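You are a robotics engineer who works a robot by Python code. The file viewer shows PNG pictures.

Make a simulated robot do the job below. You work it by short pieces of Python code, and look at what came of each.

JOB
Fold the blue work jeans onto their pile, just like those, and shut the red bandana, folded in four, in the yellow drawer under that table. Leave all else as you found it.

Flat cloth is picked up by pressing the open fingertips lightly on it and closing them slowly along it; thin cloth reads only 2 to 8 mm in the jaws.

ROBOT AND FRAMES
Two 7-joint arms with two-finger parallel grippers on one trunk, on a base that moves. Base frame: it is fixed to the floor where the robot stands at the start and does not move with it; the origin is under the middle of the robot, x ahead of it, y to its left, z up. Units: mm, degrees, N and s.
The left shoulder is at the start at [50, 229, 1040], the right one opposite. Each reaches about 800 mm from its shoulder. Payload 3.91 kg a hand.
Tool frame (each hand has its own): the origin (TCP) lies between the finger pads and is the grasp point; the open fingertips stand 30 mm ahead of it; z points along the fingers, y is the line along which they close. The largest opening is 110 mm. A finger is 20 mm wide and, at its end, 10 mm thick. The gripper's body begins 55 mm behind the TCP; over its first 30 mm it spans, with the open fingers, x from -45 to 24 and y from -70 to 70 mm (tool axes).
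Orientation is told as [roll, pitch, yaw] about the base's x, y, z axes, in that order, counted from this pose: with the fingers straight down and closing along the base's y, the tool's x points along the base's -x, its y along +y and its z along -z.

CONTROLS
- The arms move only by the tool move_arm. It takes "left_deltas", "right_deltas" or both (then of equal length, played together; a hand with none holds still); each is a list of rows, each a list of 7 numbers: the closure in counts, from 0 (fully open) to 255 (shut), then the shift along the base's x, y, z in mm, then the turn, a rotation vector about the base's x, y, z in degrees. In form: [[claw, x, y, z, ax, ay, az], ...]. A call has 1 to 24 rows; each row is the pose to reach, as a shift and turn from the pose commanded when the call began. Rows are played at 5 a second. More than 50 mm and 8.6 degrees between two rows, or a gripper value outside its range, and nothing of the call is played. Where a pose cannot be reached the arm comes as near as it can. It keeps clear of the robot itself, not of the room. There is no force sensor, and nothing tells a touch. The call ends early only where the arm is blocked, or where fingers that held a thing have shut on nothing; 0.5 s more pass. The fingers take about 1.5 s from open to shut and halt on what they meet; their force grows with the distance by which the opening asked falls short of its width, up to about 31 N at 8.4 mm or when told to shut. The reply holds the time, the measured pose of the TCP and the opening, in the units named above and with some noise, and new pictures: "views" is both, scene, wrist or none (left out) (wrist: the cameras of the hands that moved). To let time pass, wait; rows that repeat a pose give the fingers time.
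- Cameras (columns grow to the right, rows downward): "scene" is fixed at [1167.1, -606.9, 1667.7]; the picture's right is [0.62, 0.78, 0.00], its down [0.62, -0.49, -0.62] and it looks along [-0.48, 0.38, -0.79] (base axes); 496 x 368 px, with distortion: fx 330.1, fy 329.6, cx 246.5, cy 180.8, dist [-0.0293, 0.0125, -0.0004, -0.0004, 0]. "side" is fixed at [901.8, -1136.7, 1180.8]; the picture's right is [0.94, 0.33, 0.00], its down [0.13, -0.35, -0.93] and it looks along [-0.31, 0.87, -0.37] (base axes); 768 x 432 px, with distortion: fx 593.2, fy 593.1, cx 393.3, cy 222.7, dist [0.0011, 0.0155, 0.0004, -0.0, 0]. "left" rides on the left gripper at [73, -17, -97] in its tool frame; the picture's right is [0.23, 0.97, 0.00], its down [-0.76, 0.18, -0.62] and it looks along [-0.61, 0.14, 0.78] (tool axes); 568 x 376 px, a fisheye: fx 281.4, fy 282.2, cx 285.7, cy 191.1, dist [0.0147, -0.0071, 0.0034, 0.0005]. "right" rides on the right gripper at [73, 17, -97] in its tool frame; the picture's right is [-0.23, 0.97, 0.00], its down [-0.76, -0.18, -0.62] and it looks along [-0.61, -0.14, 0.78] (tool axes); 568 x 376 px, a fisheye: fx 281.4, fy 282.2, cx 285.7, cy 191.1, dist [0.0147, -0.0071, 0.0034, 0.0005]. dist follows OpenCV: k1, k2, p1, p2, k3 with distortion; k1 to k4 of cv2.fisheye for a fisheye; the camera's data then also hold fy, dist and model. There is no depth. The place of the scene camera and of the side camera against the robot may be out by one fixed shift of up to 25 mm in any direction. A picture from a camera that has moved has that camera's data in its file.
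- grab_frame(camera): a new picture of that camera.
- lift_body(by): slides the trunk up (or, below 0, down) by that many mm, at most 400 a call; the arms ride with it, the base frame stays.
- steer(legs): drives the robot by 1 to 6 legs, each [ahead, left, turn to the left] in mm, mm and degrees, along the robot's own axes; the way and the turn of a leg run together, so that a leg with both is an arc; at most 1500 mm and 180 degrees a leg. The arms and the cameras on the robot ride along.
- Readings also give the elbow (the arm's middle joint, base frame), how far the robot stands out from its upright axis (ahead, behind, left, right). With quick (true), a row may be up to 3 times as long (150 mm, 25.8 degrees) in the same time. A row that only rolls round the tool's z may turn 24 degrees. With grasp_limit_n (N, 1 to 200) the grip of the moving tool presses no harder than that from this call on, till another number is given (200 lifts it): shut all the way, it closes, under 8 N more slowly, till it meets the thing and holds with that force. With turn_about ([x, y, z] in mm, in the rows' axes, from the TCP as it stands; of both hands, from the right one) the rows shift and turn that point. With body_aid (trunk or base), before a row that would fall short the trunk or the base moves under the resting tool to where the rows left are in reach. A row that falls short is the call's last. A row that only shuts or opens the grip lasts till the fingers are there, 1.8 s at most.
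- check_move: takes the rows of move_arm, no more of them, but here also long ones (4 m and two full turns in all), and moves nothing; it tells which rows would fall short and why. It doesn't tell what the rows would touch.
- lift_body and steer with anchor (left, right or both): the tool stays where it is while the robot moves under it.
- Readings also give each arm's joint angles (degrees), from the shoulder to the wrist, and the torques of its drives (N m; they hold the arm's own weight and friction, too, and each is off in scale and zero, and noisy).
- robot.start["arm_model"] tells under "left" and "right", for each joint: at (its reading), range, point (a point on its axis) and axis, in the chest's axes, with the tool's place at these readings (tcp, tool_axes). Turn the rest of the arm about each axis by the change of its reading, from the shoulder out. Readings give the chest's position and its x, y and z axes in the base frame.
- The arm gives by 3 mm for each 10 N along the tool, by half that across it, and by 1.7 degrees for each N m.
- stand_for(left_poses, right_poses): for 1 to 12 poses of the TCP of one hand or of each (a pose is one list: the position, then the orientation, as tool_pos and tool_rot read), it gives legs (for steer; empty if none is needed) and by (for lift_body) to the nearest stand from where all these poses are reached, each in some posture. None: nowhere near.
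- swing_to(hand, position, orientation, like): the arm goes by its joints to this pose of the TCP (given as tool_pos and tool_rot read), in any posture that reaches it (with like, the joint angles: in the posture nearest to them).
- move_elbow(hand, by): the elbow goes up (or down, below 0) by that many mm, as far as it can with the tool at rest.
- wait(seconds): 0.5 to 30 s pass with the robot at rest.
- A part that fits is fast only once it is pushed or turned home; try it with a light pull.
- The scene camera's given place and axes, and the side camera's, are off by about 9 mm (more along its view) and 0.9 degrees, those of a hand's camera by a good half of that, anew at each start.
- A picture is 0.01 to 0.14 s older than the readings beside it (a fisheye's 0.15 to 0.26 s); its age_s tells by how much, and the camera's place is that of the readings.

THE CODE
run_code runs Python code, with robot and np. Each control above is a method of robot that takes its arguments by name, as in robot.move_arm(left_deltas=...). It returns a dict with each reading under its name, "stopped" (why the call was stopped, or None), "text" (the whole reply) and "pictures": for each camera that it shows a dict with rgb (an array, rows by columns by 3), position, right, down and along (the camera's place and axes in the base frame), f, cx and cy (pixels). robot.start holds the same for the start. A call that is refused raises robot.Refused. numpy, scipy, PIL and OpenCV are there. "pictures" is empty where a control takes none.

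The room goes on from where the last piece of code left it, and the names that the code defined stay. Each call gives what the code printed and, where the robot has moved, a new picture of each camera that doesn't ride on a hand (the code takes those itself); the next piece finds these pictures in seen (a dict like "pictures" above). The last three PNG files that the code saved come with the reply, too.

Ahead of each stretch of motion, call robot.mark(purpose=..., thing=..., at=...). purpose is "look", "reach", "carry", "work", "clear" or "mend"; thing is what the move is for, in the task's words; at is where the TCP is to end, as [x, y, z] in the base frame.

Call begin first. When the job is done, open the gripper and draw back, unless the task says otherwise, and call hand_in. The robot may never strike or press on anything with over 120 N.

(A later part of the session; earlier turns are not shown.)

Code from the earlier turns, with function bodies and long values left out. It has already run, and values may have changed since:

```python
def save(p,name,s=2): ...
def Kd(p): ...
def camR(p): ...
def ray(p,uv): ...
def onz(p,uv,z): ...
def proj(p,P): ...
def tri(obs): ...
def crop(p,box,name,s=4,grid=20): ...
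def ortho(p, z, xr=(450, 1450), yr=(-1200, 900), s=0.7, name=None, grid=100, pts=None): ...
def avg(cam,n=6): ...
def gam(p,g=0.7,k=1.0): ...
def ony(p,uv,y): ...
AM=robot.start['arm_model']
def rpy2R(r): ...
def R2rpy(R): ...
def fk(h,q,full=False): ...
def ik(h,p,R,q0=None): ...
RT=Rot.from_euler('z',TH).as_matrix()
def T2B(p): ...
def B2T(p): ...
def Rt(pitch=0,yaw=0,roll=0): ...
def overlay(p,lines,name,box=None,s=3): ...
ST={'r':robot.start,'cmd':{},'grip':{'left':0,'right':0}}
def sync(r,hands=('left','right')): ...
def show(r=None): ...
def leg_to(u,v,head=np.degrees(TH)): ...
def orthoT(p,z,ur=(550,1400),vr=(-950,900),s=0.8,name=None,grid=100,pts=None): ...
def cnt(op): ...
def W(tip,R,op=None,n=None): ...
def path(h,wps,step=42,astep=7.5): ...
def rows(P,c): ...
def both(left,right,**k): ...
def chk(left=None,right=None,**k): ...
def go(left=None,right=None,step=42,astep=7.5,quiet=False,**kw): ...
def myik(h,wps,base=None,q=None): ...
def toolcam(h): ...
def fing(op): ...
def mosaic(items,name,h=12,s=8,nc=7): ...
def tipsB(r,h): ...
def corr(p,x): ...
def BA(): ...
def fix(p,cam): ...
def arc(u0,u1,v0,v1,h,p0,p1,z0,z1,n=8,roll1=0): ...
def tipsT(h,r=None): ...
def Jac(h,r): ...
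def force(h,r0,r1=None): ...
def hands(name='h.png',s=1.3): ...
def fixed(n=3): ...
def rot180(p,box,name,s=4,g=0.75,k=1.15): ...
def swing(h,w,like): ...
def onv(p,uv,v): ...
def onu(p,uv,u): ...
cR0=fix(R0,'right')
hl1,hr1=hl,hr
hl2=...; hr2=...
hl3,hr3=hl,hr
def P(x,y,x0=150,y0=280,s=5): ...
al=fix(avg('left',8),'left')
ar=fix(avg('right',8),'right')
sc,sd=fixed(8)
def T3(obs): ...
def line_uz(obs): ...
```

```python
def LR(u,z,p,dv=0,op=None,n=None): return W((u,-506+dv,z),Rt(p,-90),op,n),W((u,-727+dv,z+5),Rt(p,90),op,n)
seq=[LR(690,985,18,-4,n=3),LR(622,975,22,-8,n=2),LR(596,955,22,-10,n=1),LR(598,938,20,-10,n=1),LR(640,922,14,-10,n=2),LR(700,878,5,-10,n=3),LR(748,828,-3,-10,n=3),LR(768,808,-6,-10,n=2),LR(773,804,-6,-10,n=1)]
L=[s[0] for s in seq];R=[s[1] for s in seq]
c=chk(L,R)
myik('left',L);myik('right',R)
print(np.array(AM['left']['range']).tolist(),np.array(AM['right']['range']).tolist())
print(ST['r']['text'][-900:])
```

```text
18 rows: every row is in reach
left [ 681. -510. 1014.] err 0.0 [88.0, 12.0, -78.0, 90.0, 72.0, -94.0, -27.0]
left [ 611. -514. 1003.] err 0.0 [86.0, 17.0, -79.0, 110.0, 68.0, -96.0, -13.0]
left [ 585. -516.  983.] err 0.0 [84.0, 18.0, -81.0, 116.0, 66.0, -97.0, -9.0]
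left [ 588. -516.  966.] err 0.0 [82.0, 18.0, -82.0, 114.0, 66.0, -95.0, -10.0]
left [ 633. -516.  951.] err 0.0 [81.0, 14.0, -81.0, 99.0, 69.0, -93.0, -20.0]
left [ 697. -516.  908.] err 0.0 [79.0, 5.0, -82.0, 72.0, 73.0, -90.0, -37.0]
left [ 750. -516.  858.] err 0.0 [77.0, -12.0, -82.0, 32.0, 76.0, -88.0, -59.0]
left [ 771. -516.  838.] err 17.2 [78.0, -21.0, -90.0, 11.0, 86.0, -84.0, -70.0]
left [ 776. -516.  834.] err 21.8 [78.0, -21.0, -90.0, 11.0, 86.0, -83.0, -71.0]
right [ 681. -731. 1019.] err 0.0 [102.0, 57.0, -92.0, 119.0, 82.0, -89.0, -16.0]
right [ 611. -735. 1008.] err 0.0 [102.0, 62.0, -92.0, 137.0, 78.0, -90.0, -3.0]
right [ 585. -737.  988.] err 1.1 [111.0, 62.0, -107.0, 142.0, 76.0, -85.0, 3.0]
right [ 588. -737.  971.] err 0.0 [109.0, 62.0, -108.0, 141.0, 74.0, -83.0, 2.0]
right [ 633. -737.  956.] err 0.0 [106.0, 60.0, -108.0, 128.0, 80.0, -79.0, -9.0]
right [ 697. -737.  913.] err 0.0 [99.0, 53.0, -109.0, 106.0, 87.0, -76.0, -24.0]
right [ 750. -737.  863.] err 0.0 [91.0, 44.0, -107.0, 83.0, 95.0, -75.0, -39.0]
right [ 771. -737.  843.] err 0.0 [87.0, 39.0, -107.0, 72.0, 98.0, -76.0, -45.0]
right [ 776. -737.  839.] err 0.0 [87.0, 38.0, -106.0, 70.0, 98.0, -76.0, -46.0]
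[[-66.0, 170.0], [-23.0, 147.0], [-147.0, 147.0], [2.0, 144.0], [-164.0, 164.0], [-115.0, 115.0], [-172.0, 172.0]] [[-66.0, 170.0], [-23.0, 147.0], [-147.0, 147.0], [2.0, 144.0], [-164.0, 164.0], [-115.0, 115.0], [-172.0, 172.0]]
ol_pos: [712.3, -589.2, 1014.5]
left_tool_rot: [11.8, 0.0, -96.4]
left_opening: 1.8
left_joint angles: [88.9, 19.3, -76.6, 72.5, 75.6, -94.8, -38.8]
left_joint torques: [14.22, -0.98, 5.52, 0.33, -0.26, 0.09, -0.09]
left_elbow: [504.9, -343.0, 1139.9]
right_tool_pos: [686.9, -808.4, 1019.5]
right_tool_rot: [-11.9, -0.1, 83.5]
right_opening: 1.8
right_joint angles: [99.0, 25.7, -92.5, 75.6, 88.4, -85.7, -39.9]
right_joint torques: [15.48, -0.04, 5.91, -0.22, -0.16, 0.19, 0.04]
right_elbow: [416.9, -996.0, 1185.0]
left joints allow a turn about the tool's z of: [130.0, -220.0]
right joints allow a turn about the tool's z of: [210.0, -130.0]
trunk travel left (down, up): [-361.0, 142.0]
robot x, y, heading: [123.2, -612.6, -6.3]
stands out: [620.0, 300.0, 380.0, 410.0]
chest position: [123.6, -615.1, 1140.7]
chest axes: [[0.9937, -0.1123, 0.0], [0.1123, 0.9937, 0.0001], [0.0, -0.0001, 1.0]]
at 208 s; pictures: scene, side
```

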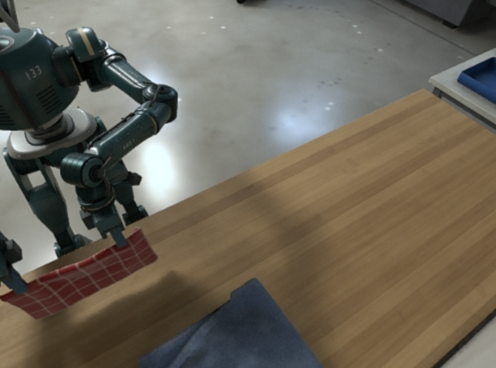

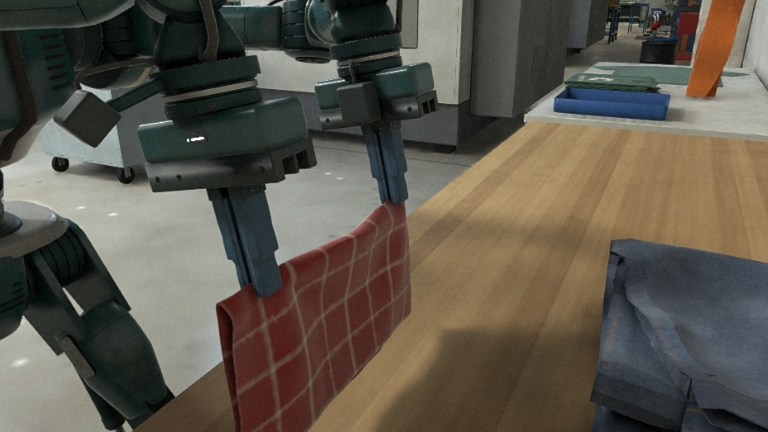

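```python
def myik(h,wps,base=None,q=None):
    r=ST['r']; C=np.array(r['chest axes']).T;c=np.array(r['chest position'])
    if base is not None: C=RT;c=T2B(base)
    q=r[h+'_joint angles'] if q is None else q
    for w in wps:
        q,e=ik(h,C.T@(w['p']-c),C.T@w['R'],q); print(h,B2T(w['p']).round(),'err',round(e,1),q.round().tolist())
    return q
myik('left',L[-2:]);myik('right',R[-2:])
robot.mark(purpose='work',thing='red bandana',at=[round(float(x)) for x in R[-1]['p']])
go(L,R)
hl,hr=hands('h.png',1.3)
sc,sd=fixed(4)
crop(gam(sd),(120,280,460,432),'c.png',4.2)
orthoT(gam(sc),805,(580,820),(-820,-420),3,'b.png',20)
```

```text
left [ 771. -516.  838.] err 0.0 [75.0, 7.0, -80.0, 44.0, 77.0, -89.0, -53.0]
left [ 776. -516.  834.] err 0.0 [75.0, 5.0, -80.0, 41.0, 77.0, -89.0, -55.0]
right [ 771. -737.  843.] err 0.0 [81.0, 16.0, -96.0, 51.0, 92.0, -83.0, -55.0]
right [ 776. -737.  839.] err 0.0 [81.0, 15.0, -96.0, 48.0, 92.0, -83.0, -56.0]
t 212.2 stopped None base [ 190.7 -595. ] -6.3 chest z 1140.4
  left T [ 775.3 -515.4  833.9] tip [ 772.  -515.4  804.1] err [-0.9  0.6  0.1] open 1.6 q [75.0, 5.0, -82.0, 41.0, 78.0, -88.0, -55.0] tau [15.29, -1.42, 3.41, 1.54, -0.06, -0.1, -0.11]
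  right T [ 775.9 -736.9  838.2] tip [ 772.7 -737.   808.4] err [-0.3  0.1 -0.6] open 1.8 q [81.0, 14.0, -96.0, 48.0, 93.0, -83.0, -56.0] tau [17.42, 0.01, 4.06, 0.78, 0.06, -0.09, -0.02]
at 212 s; pictures: scene, side, h.png, c.png, b.png
```

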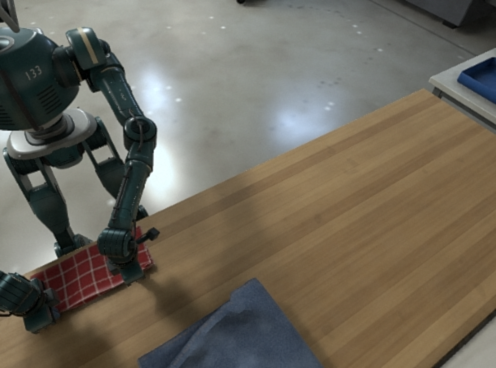

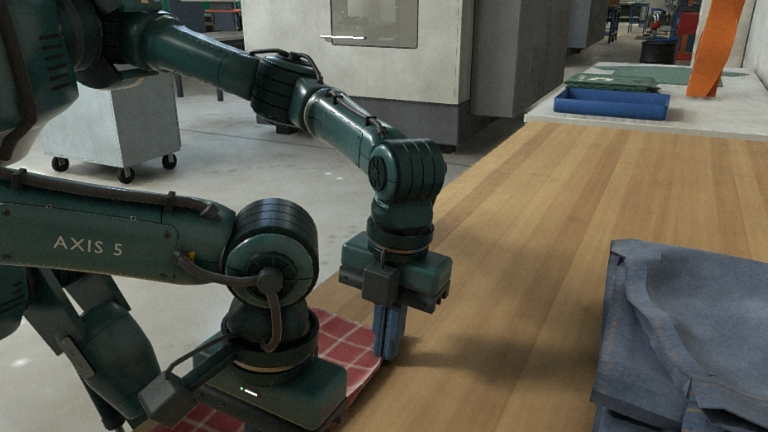

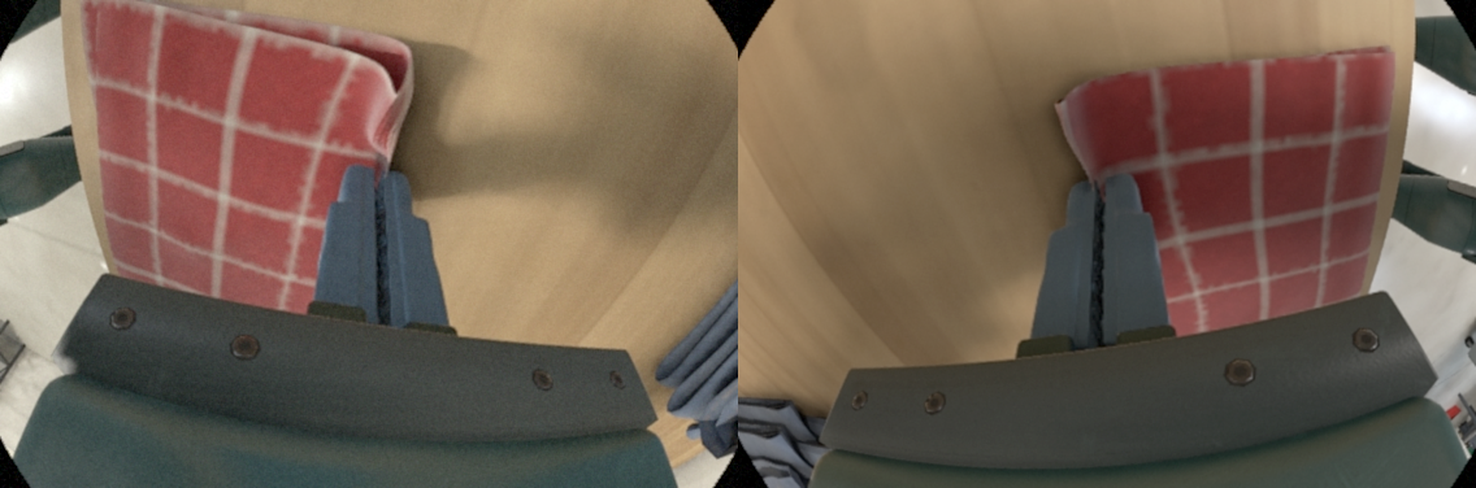

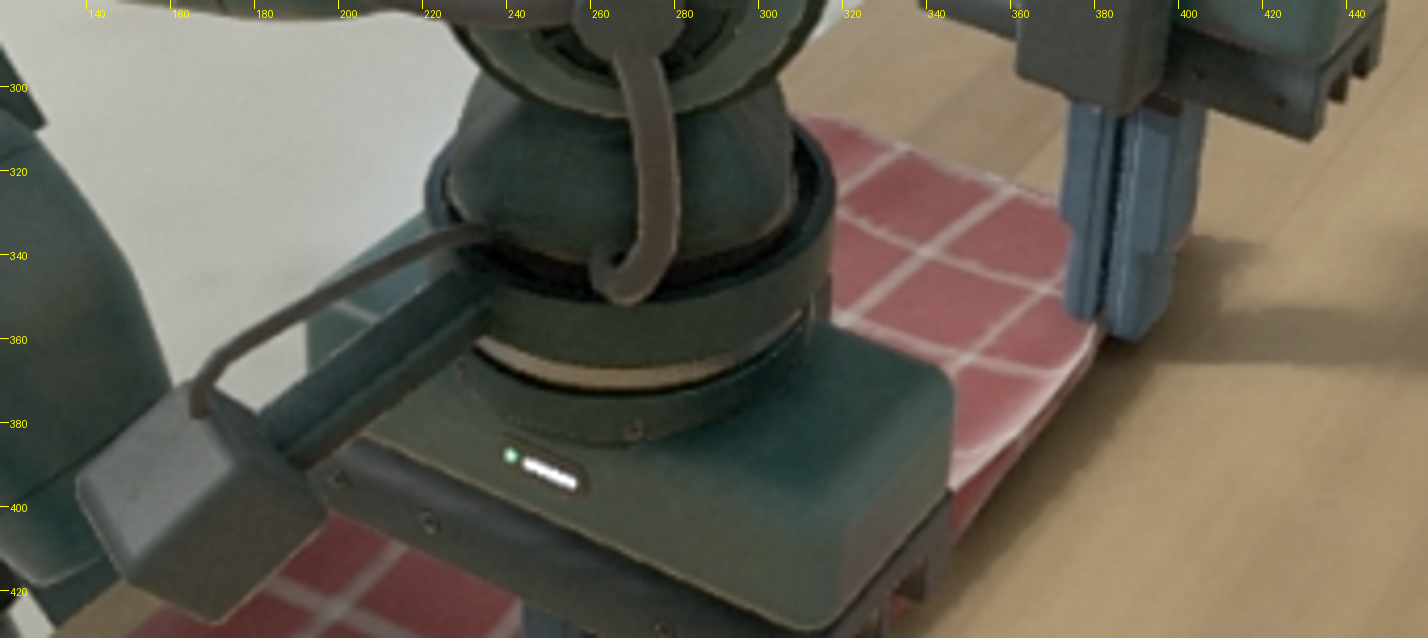

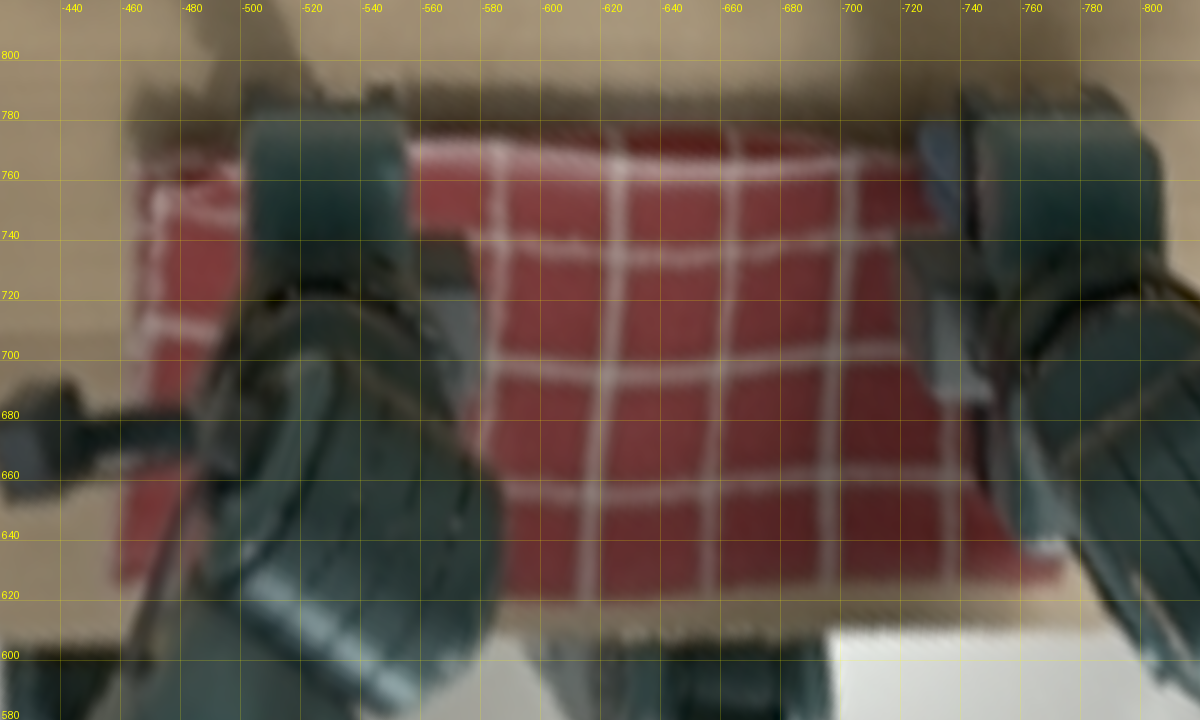

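```python
seq=[LR(792,805,2,-10,36,3),LR(806,814,7,-10,36,1),LR(802,850,12,-10,36,1),LR(770,880,20,-10,36,1)]
L=[s[0] for s in seq];R=[s[1] for s in seq]
c=chk(L,R)
print(np.round(AM['left']['point'],0).tolist())
if 'short' not in c['text']:
    robot.mark(purpose='clear',thing='red bandana',at=[round(float(x)) for x in R[-1]['p']])
    go(L,R)
    hl,hr=hands('h.png',1.3)
    sc,sd=fixed(4)
    crop(gam(sd),(120,280,460,432),'c.png',4.2)
    orthoT(gam(sc),805,(580,820),(-820,-420),3,'b.png',20)
```

```text
6 rows: every row is in reach
[[50.0, 165.0, 0.0], [50.0, 229.0, 0.0], [116.0, 285.0, 35.0], [282.0, 399.0, 117.0], [371.0, 363.0, 137.0], [540.0, 252.0, 163.0], [540.0, 252.0, 108.0]]
t 213.9 stopped None base [ 190.8 -595. ] -6.3 chest z 1140.7
  left T [ 759.3 -515.5  908.3] tip [ 769.5 -515.6  880.1] err [-0.4  0.5  0.1] open 36.0 q [79.0, 24.0, -84.0, 84.0, 63.0, -80.0, -28.0] tau [13.18, -0.83, 6.29, 1.11, -0.44, 0.0, -0.04]
  right T [ 760.1 -736.9  912.9] tip [ 770.3 -736.9  884.7] err [ 0.3  0.1 -0.3] open 35.9 q [91.0, 32.0, -100.0, 88.0, 73.0, -70.0, -29.0] tau [15.1, -0.87, 6.55, 0.6, -0.14, -0.01, -0.05]
at 214 s; pictures: scene, side, h.png, c.png, b.png
```

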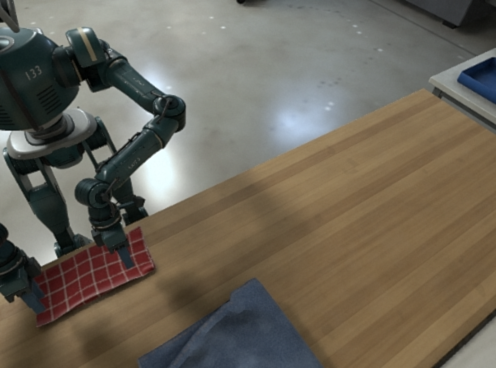

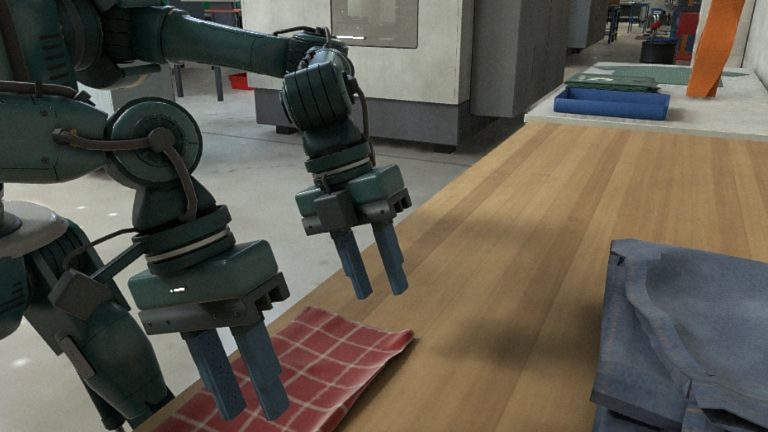

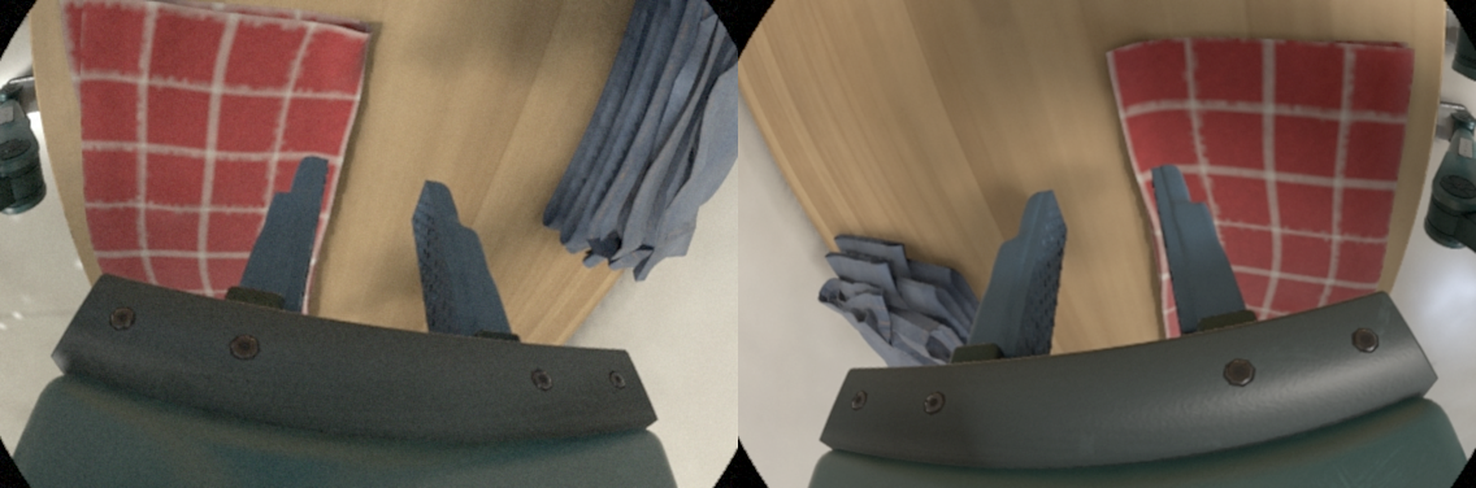

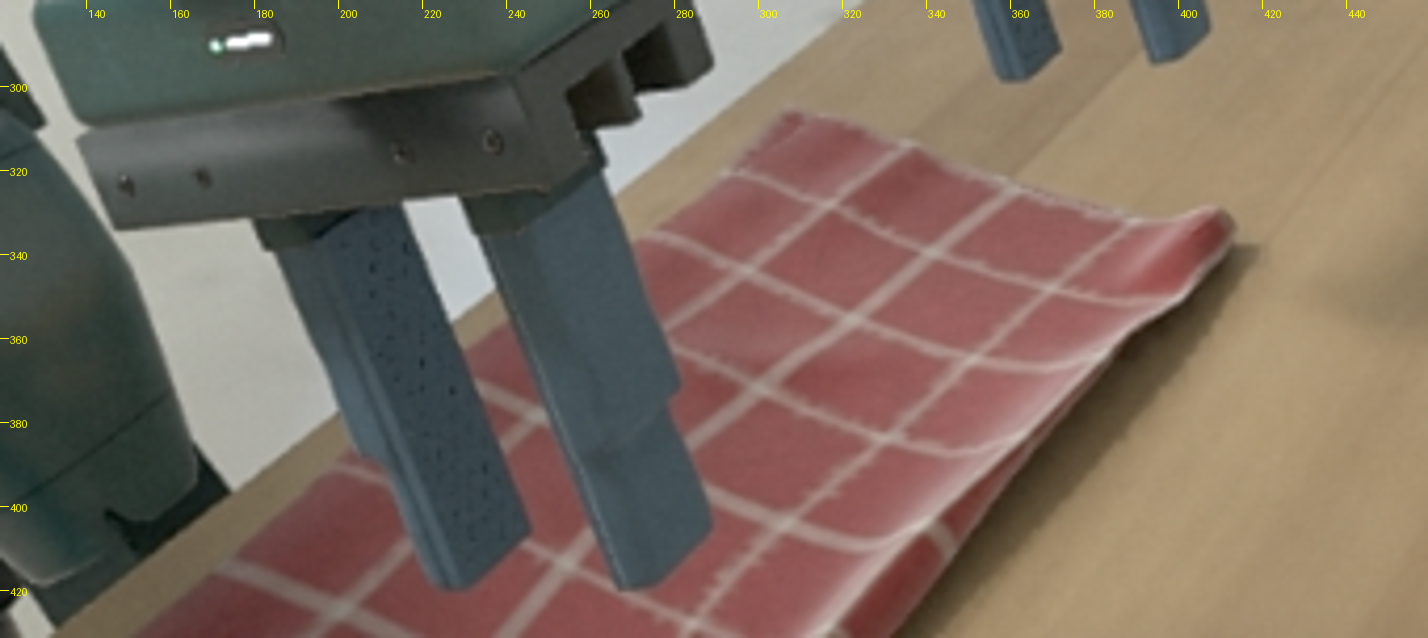

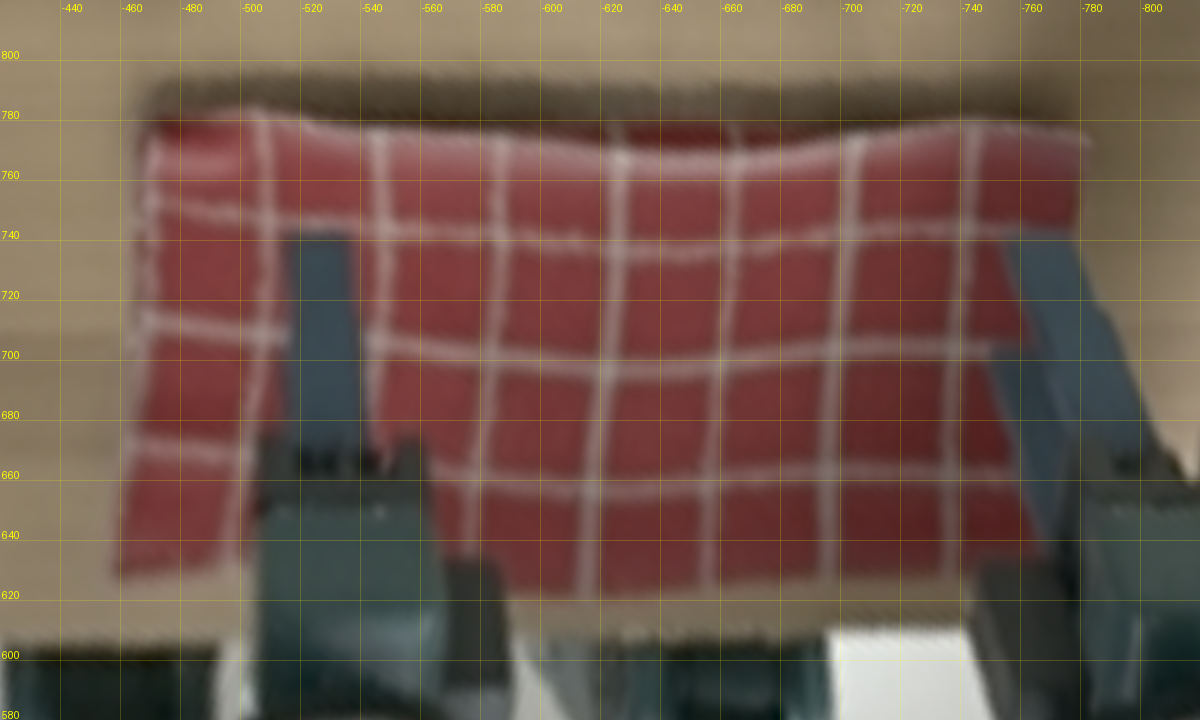

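```python
sc,sd=fixed(6)
vv=-455
lines=[]
for z in (605,662,735): lines.append((T2B(np.array([[200,vv,z],[420,vv,z]])),(255,255,0)))
for u in (290,310,330,350): lines.append((T2B(np.array([[u,vv,560],[u,vv,780]])),(0,255,0)))
overlay(gam(sd),lines,'a.png',(0,180,240,432),4.5)
lines=[]
for vv in (-455,-735):
    for u in (290,330): lines.append((T2B(np.array([[u,vv-40,605],[u,vv+40,605],[u,vv+40,735],[u,vv-40,735],[u,vv-40,605]])),(0,255,0) if u==290 else (255,255,0)))
overlay(gam(sc),lines,'b.png',(0,90,200,300),5)
```

```text
at 214 s; pictures: a.png, b.png
```

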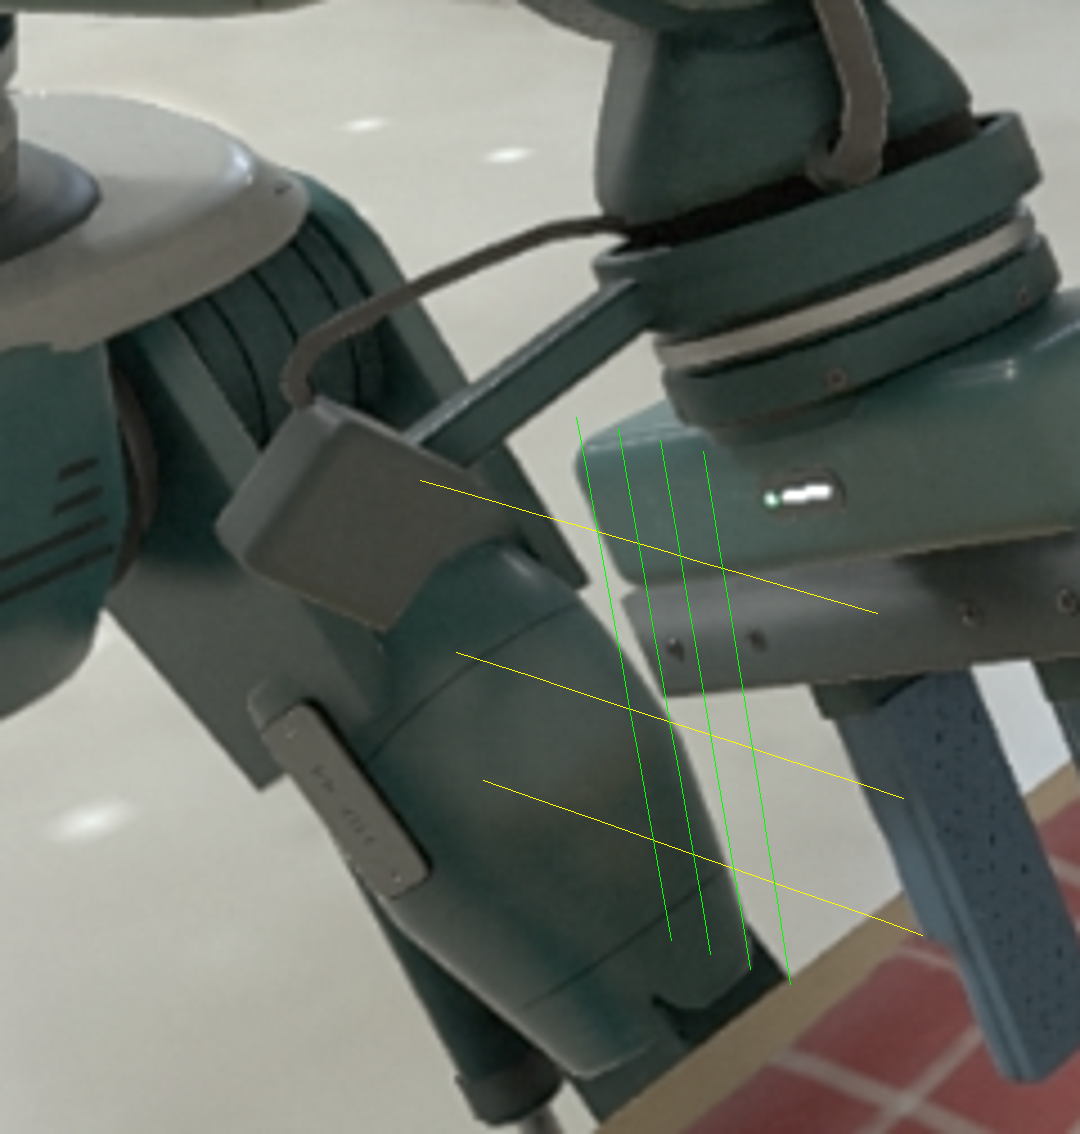

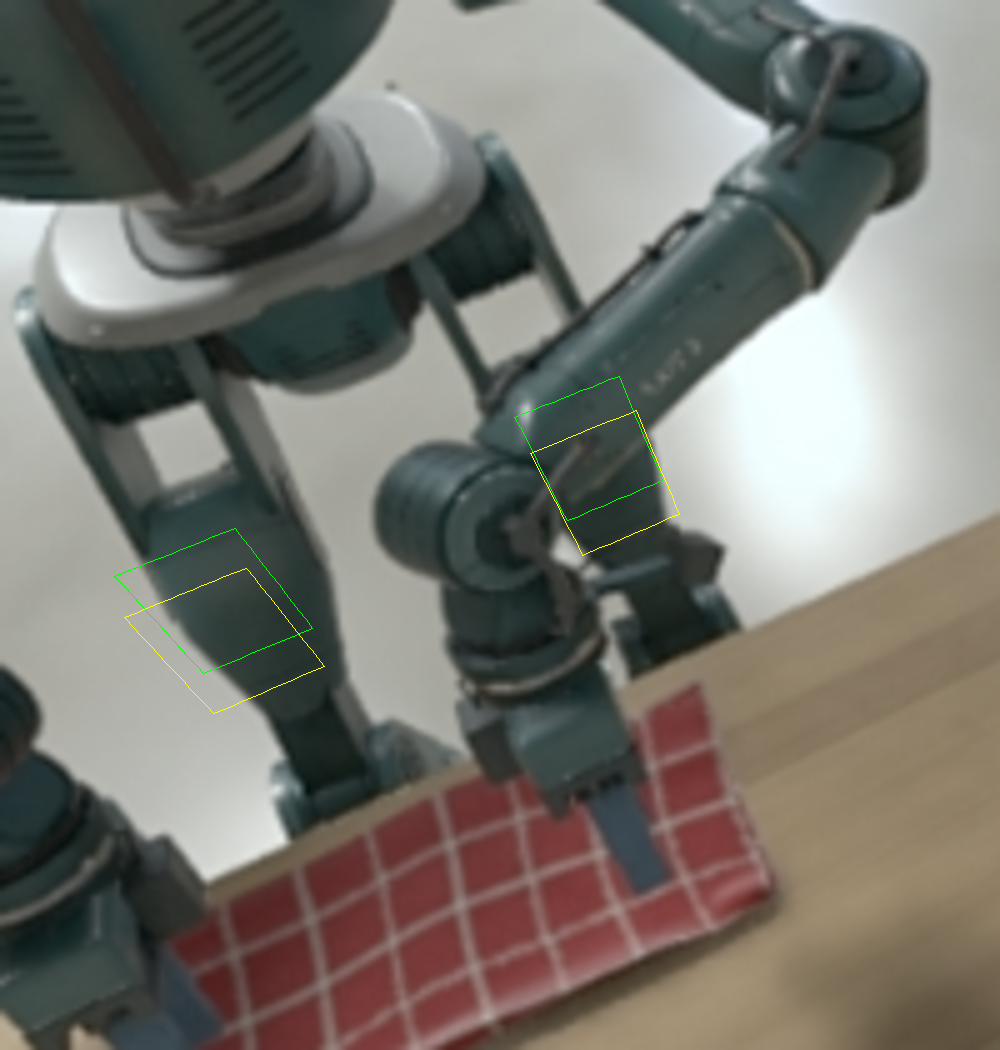

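```python
def WT(tcp,R,op=None,n=None): return W(np.array(tcp,float)+30*R[:,2],R,op,n)
B0=[-45,-690,1141]
q=myik('right',[W((535,-830,885),Rt(20,90)),WT((520,-770,760),Rt(45,90)),WT((530,-750,690),Rt(58,90)),WT((572,-750,668),Rt(58,90)),WT((450,-750,668),Rt(58,90)),WT((350,-750,668),Rt(50,90)),WT((272,-750,668),Rt(42,90))],base=B0)
B1=[120,-690,1141]
print('X pinch')
ql=myik('left',[W((700,-610,880),Rt(20,-90)),W((730,-610,870),Rt(20,-135)),W((757,-622,800),Rt(18,-180)),W((700,-640,980),Rt(18,-180)),W((600,-640,980),Rt(15,-135,-8)),W((560,-650,900),Rt(10,-90,-10)),W((570,-650,770),Rt(5,-90,-10)),W((430,-650,635),Rt(15,-90,-10))],base=B1)
qr=myik('right',[W((500,-750,800),Rt(35,90)),W((600,-680,880),Rt(35,45)),W((642,-616,806),Rt(38,0)),W((585,-640,980),Rt(38,0)),W((520,-720,980),Rt(28,45,8)),W((560,-766,900),Rt(10,90,10)),W((570,-766,770),Rt(5,90,10)),W((430,-766,635),Rt(15,90,10))],base=B1)
```

```text
right [ 525. -830.  913.] err 0.0 [91.0, 32.0, -100.0, 88.0, 73.0, -70.0, -29.0]
right [ 520. -770.  760.] err 0.0 [68.0, 22.0, -105.0, 85.0, 19.0, -59.0, 5.0]
right [ 530. -750.  690.] err 0.0 [57.0, 12.0, -109.0, 66.0, -6.0, -55.0, 22.0]
right [ 572. -750.  668.] err 0.0 [55.0, 5.0, -109.0, 47.0, -6.0, -43.0, 23.0]
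right [ 450. -750.  668.] err 0.0 [51.0, 16.0, -112.0, 78.0, -13.0, -66.0, 27.0]
right [ 350. -750.  668.] err 0.0 [48.0, 21.0, -114.0, 96.0, -10.0, -78.0, 25.0]
right [ 272. -750.  668.] err 0.0 [45.0, 22.0, -115.0, 106.0, -7.0, -85.0, 24.0]
X pinch
left [ 690. -610.  908.] err 0.0 [79.0, 23.0, -85.0, 84.0, 63.0, -80.0, -28.0]
left [ 720. -610.  898.] err 0.0 [82.0, 19.0, -89.0, 74.0, 67.0, -75.0, -77.0]
left [ 748. -622.  829.] err 0.0 [78.0, 10.0, -94.0, 55.0, 70.0, -66.0, -130.0]
left [ 691. -640. 1009.] err 0.0 [91.0, 17.0, -83.0, 78.0, 74.0, -89.0, -119.0]
left [ 592. -636. 1009.] err 0.0 [85.0, 28.0, -75.0, 105.0, 76.0, -92.0, -60.0]
left [ 555. -645.  929.] err 0.0 [72.0, 29.0, -75.0, 110.0, 70.0, -89.0, -12.0]
left [ 567. -645.  799.] err 0.0 [62.0, 26.0, -82.0, 96.0, 63.0, -76.0, -21.0]
left [ 422. -645.  664.] err 0.0 [38.0, 30.0, -94.0, 108.0, 21.0, -68.0, 1.0]
right [ 483. -750.  825.] err 0.0 [71.0, 26.0, -108.0, 127.0, 27.0, -91.0, 19.0]
right [ 583. -680.  905.] err 0.0 [70.0, 15.0, -85.0, 107.0, 37.0, -94.0, 43.0]
right [ 624. -616.  830.] err 0.0 [57.0, 1.0, -81.0, 84.0, 19.0, -86.0, 79.0]
right [ 567. -640. 1004.] err 0.0 [68.0, 3.0, -69.0, 107.0, 32.0, -113.0, 79.0]
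right [ 506. -724. 1006.] err 0.0 [69.0, 22.0, -64.0, 128.0, 54.0, -111.0, 45.0]
right [ 555. -771.  929.] err 0.0 [64.0, 33.0, -65.0, 113.0, 67.0, -94.0, -18.0]
right [ 567. -771.  799.] err 0.0 [54.0, 31.0, -72.0, 99.0, 60.0, -81.0, -27.0]
right [ 422. -771.  664.] err 0.0 [29.0, 36.0, -84.0, 111.0, 20.0, -68.0, -8.0]
at 214 s; pictures: none, as the robot has not moved
```

```python
RH=Rt(58,90)
robot.mark(purpose='reach',thing='yellow drawer',at=[round(float(x)) for x in WT((572,-735,668),RH)['p']])
r=robot.steer(legs=[leg_to(-45,-690)]);sync(r);show()
R=[WT((505,-785,790),Rt(42,90),50,n=4),WT((515,-738,700),RH,50,n=3)]
c=chk(None,R)
if 'short' not in c['text'] and not r['stopped']:
    go(None,R)
    hl,hr=hands('h.png',1.3);hl4,hr4=hl,hr
```

```text
t 216.0 stopped None base [ -42.  -694.1] -6.5 chest z 1140.9
  left T [ 523.2 -609.6  908.5] tip [ 533.5 -609.7  880.3] err [0. 0. 0.] open 36.0 q [79.0, 24.0, -84.0, 84.0, 63.0, -80.0, -28.0] tau [13.66, -0.71, 6.09, 0.81, -0.28, 0.06, -0.11]
  right T [ 525.2 -830.4  913.5] tip [ 535.5 -830.5  885.3] err [0. 0. 0.] open 35.9 q [91.0, 32.0, -100.0, 88.0, 74.0, -70.0, -29.0] tau [15.18, -0.94, 6.49, 0.96, -0.23, 0.09, -0.02]
7 rows: every row is in reach
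t 218.0 stopped None base [ -46.3 -694.4] -6.2 chest z 1140.8
  left T [ 522.8 -610.   908.2] tip [ 533.  -610.1  880. ] err [-0.5 -0.5 -0.3] open 36.0 q [79.0, 24.0, -84.0, 84.0, 63.0, -80.0, -28.0] tau [13.57, -0.36, 6.03, 0.79, -0.3, 0.06, -0.13]
  right T [ 514.2 -737.9  699.4] tip [ 539.6 -737.9  683.5] err [-0.8  0.1 -0.6] open 50.0 q [60.0, 11.0, -113.0, 71.0, -3.0, -60.0, 24.0] tau [13.68, -1.27, 4.64, 2.19, -0.5, -0.34, -0.04]
at 218 s; pictures: scene, side, h.png
```

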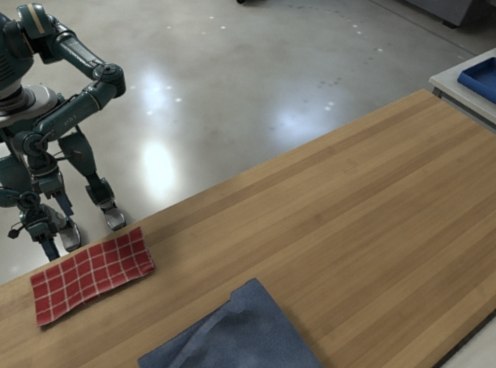

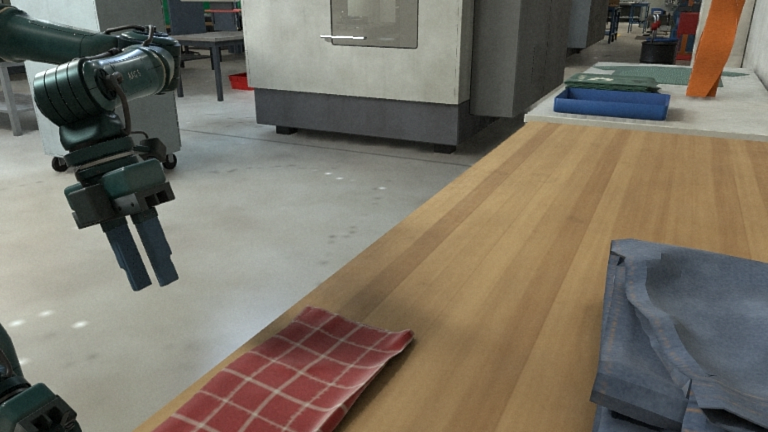

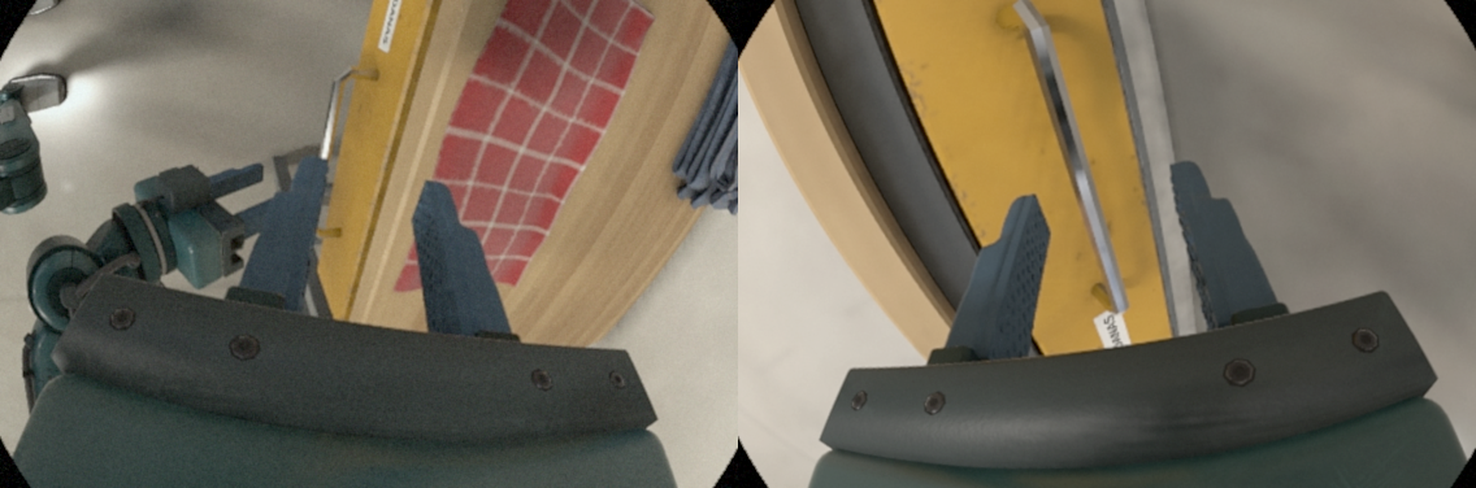

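```python
crop(gam(hr4),(100,0,380,280),'a.png',4)
crop(gam(hl4),(210,0,370,220),'b.png',5)
barR=[(hr4,(243.5,60)),(hr4,(266,140)),(hr4,(286,210))]
print('bar, right cam only',line_uz(barR+[(hr1,(503.5,80)),(hr2,(533.5,80)),(hr3,(467,80)),(hr2,(515,180)),(hr3,(463.5,130))]))
print('bar hr4+hl4',line_uz(barR+[(hl4,(254,95)),(hl4,(250.5,115))]))
print('left root',T3([(hr4,(278,222)),(hr3,(429,167.5)),(hr2,(463,219))]),T3([(hr4,(278,222)),(hl4,(288,57))]))
print('right root',T3([(hr4,(210,12)),(hl4,(259,179))]))
```

```text
bar, right cam only (array([584.6, 672.7]), array([-0.5,  0.4,  1.3,  2.8,  2.9, -3.8,  1.3, -3.7]))
bar hr4+hl4 (array([578.9, 675.3]), array([-0.8, -0. ,  0.9, -0.2,  0.2]))
left root (array([ 620.8, -620.1,  671.8]), [0.9, 3.8, 2.9]) (array([ 619.1, -616. ,  669.1]), [5.6, 5.6])
right root (array([ 615.4, -811.8,  669.1]), [5.5, 5.5])
at 218 s; pictures: a.png, b.png
```

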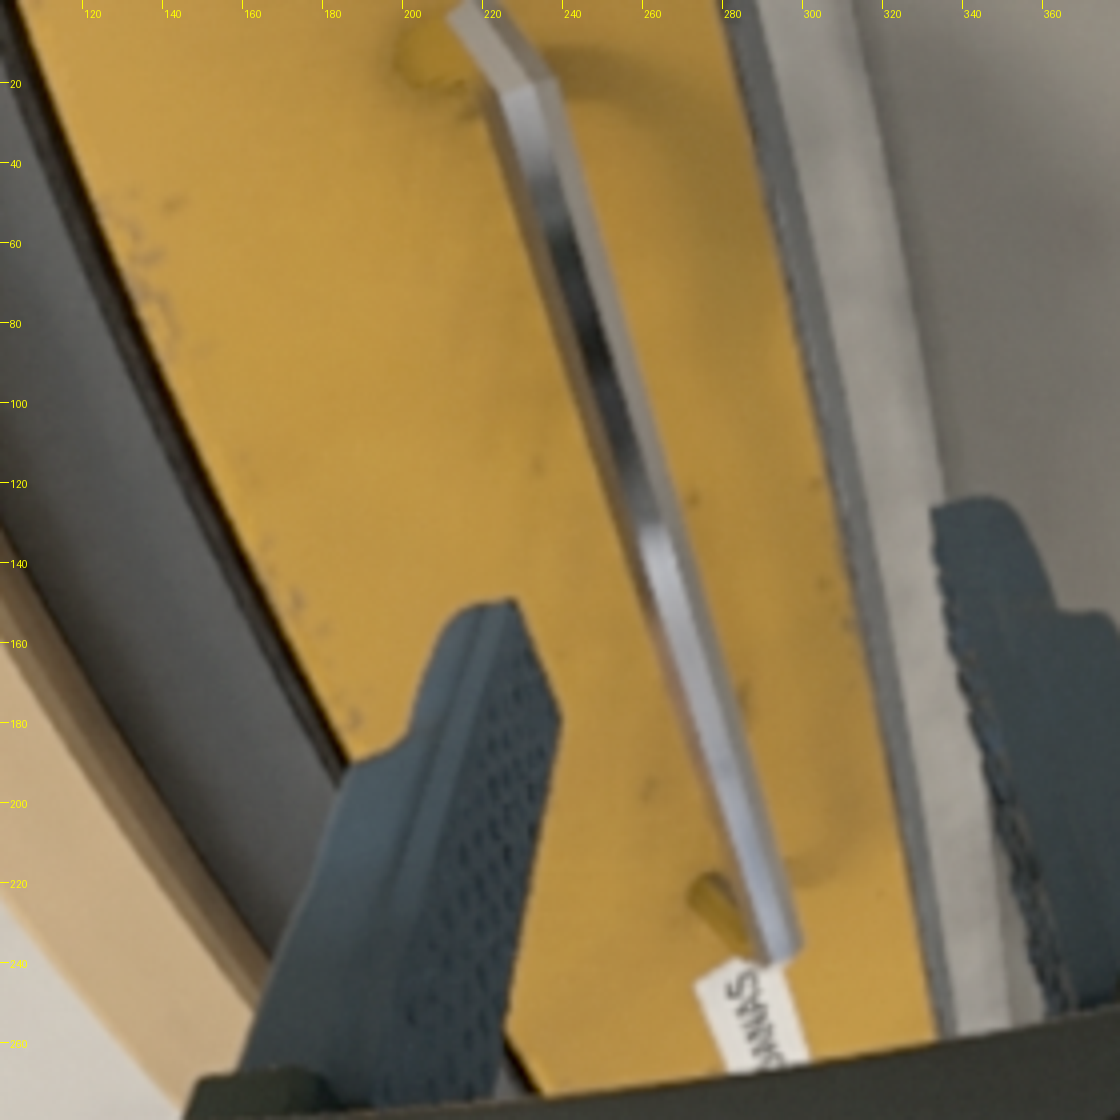

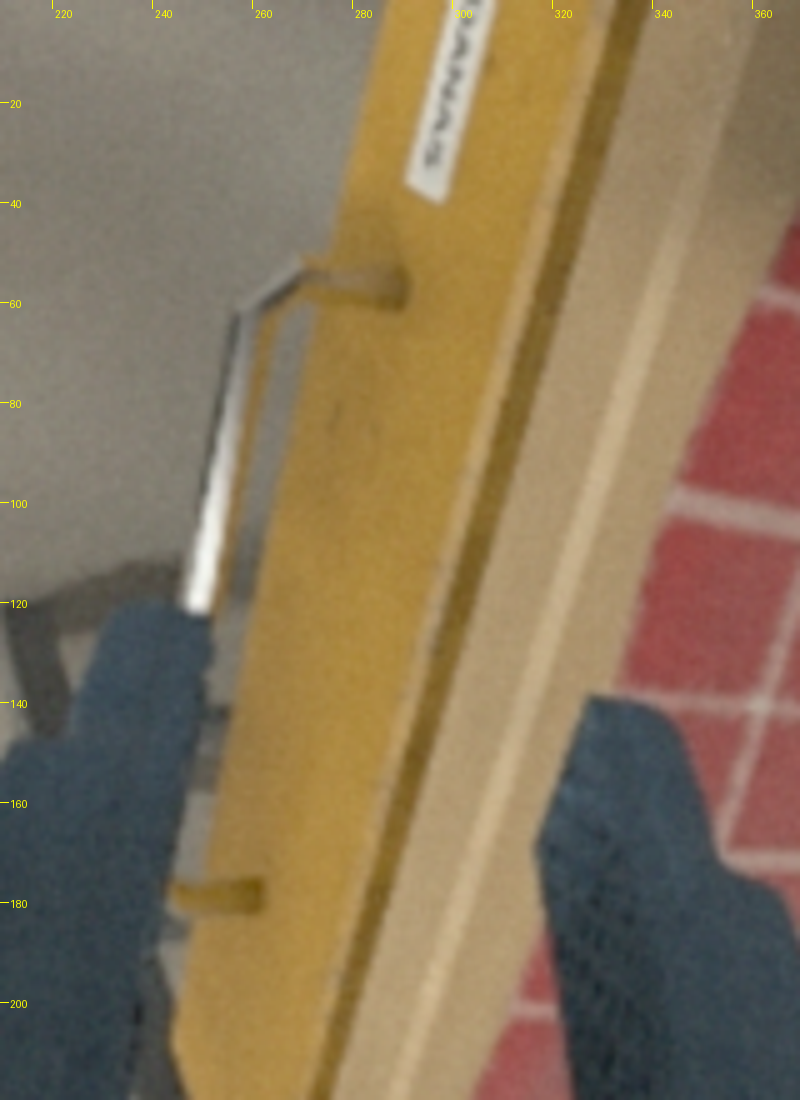

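```python
R=[WT((545,-724,697),RH,36,n=1),WT((572.5,-720,680),RH,28,n=2)]
r=go(None,R)
hr=fix(robot.grab_frame(camera='right')['pictures']['right'],'right')
print(line_uz([(hr4,(266,140))]+[(hr,(277,140))]))
overlay(gam(hr),[T2B(np.array([[581,-630,674.5],[581,-800,674.5]]))],'a.png',(100,0,460,300),3)
```

```text
t 219.2 stopped None base [ -46.2 -694.4] -6.2 chest z 1140.8
  left T [ 522.8 -609.9  908.3] tip [ 533.2 -610.   880.1] err [-0.4 -0.3 -0.2] open 36.0 q [79.0, 24.0, -84.0, 84.0, 63.0, -80.0, -28.0] tau [13.64, -0.34, 5.98, 0.83, -0.3, 0.08, -0.13]
  right T [ 571.8 -720.   680.2] tip [ 597.3 -720.2  664.3] err [-0.7 -0.   0.2] open 28.3 q [57.0, 0.0, -111.0, 45.0, -2.0, -46.0, 22.0] tau [13.83, -3.01, 3.21, 1.24, -0.56, -0.46, -0.01]
(array([544.6, 688.5]), array([0., 0.]))
at 219 s; pictures: scene, side, a.png
```

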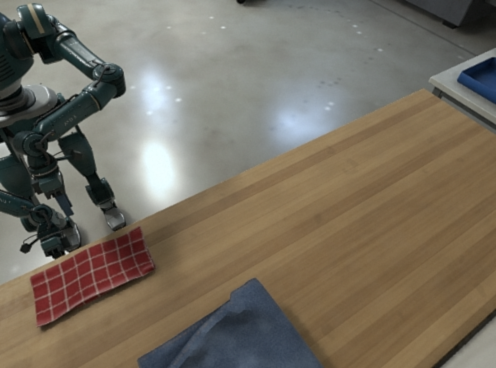

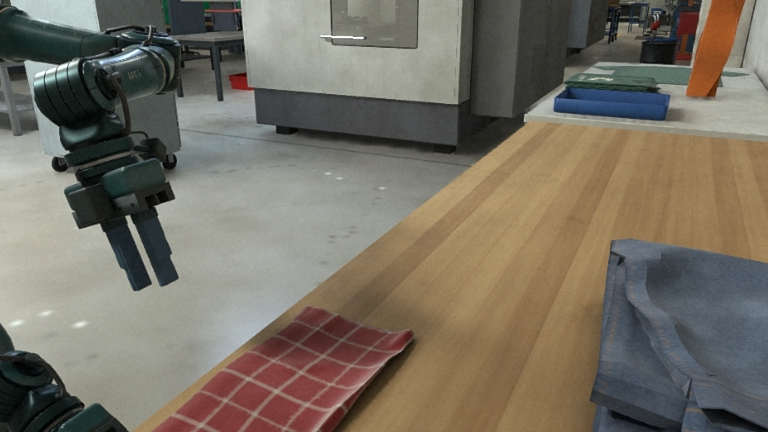

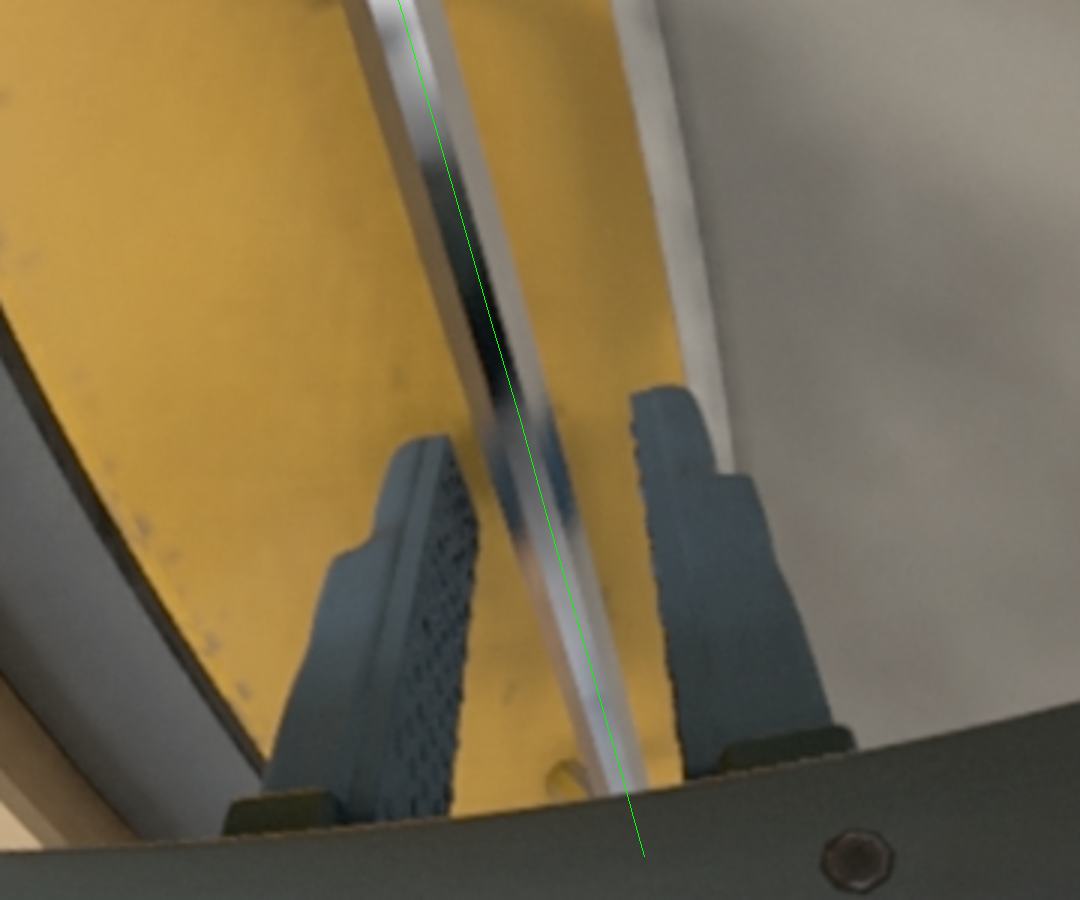

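```python
go(None,[WT((572.5,-720,680),RH,0,n=1)])
r0=ST['r']
assert 4<r0['right_opening']<16
robot.mark(purpose='work',thing='yellow drawer',at=[round(float(x)) for x in WT((280,-720,680),RH)['p']])
r=go(None,[WT((564,-720,680),RH,n=1),WT((545,-720,680),RH,n=1),WT((395,-720,680),RH,n=5)])
print(force('right',r0))
hl,hr=hands('h.png',1.3)
```

```text
t 220.0 stopped None base [ -46.2 -694.4] -6.2 chest z 1140.8
  left T [ 522.7 -609.8  908.3] tip [ 533.  -609.9  880.1] err [-0.5 -0.3 -0.2] open 36.0 q [79.0, 24.0, -84.0, 84.0, 63.0, -80.0, -28.0] tau [13.61, -0.51, 5.82, 0.72, -0.33, 0.05, -0.12]
  right T [ 572.9 -719.9  681.7] tip [ 598.4 -720.1  665.8] err [0.4 0.1 1.7] open 11.8 q [57.0, 0.0, -111.0, 45.0, -2.0, -46.0, 22.0] tau [11.83, -2.31, 2.83, 1.69, -0.09, -0.13, -0.03]
t 221.9 stopped None base [ -46.3 -694.4] -6.2 chest z 1141.2
  left T [ 522.5 -610.   908.4] tip [ 532.8 -610.   880.2] err [-0.7 -0.4 -0.1] open 36.0 q [79.0, 24.0, -84.0, 84.0, 63.0, -80.0, -28.0] tau [13.48, -1.02, 5.92, 1.09, -0.35, 0.04, -0.08]
  right T [ 395.2 -720.7  680.3] tip [ 420.7 -720.8  664.5] err [ 0.2 -0.7  0.3] open 11.7 q [52.0, 12.0, -117.0, 86.0, -11.0, -78.0, 29.0] tau [8.59, -1.82, 3.73, 4.62, -0.13, 0.04, 0.08]
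[10.4  3.6 -6.7]
at 222 s; pictures: scene, side, h.png
```

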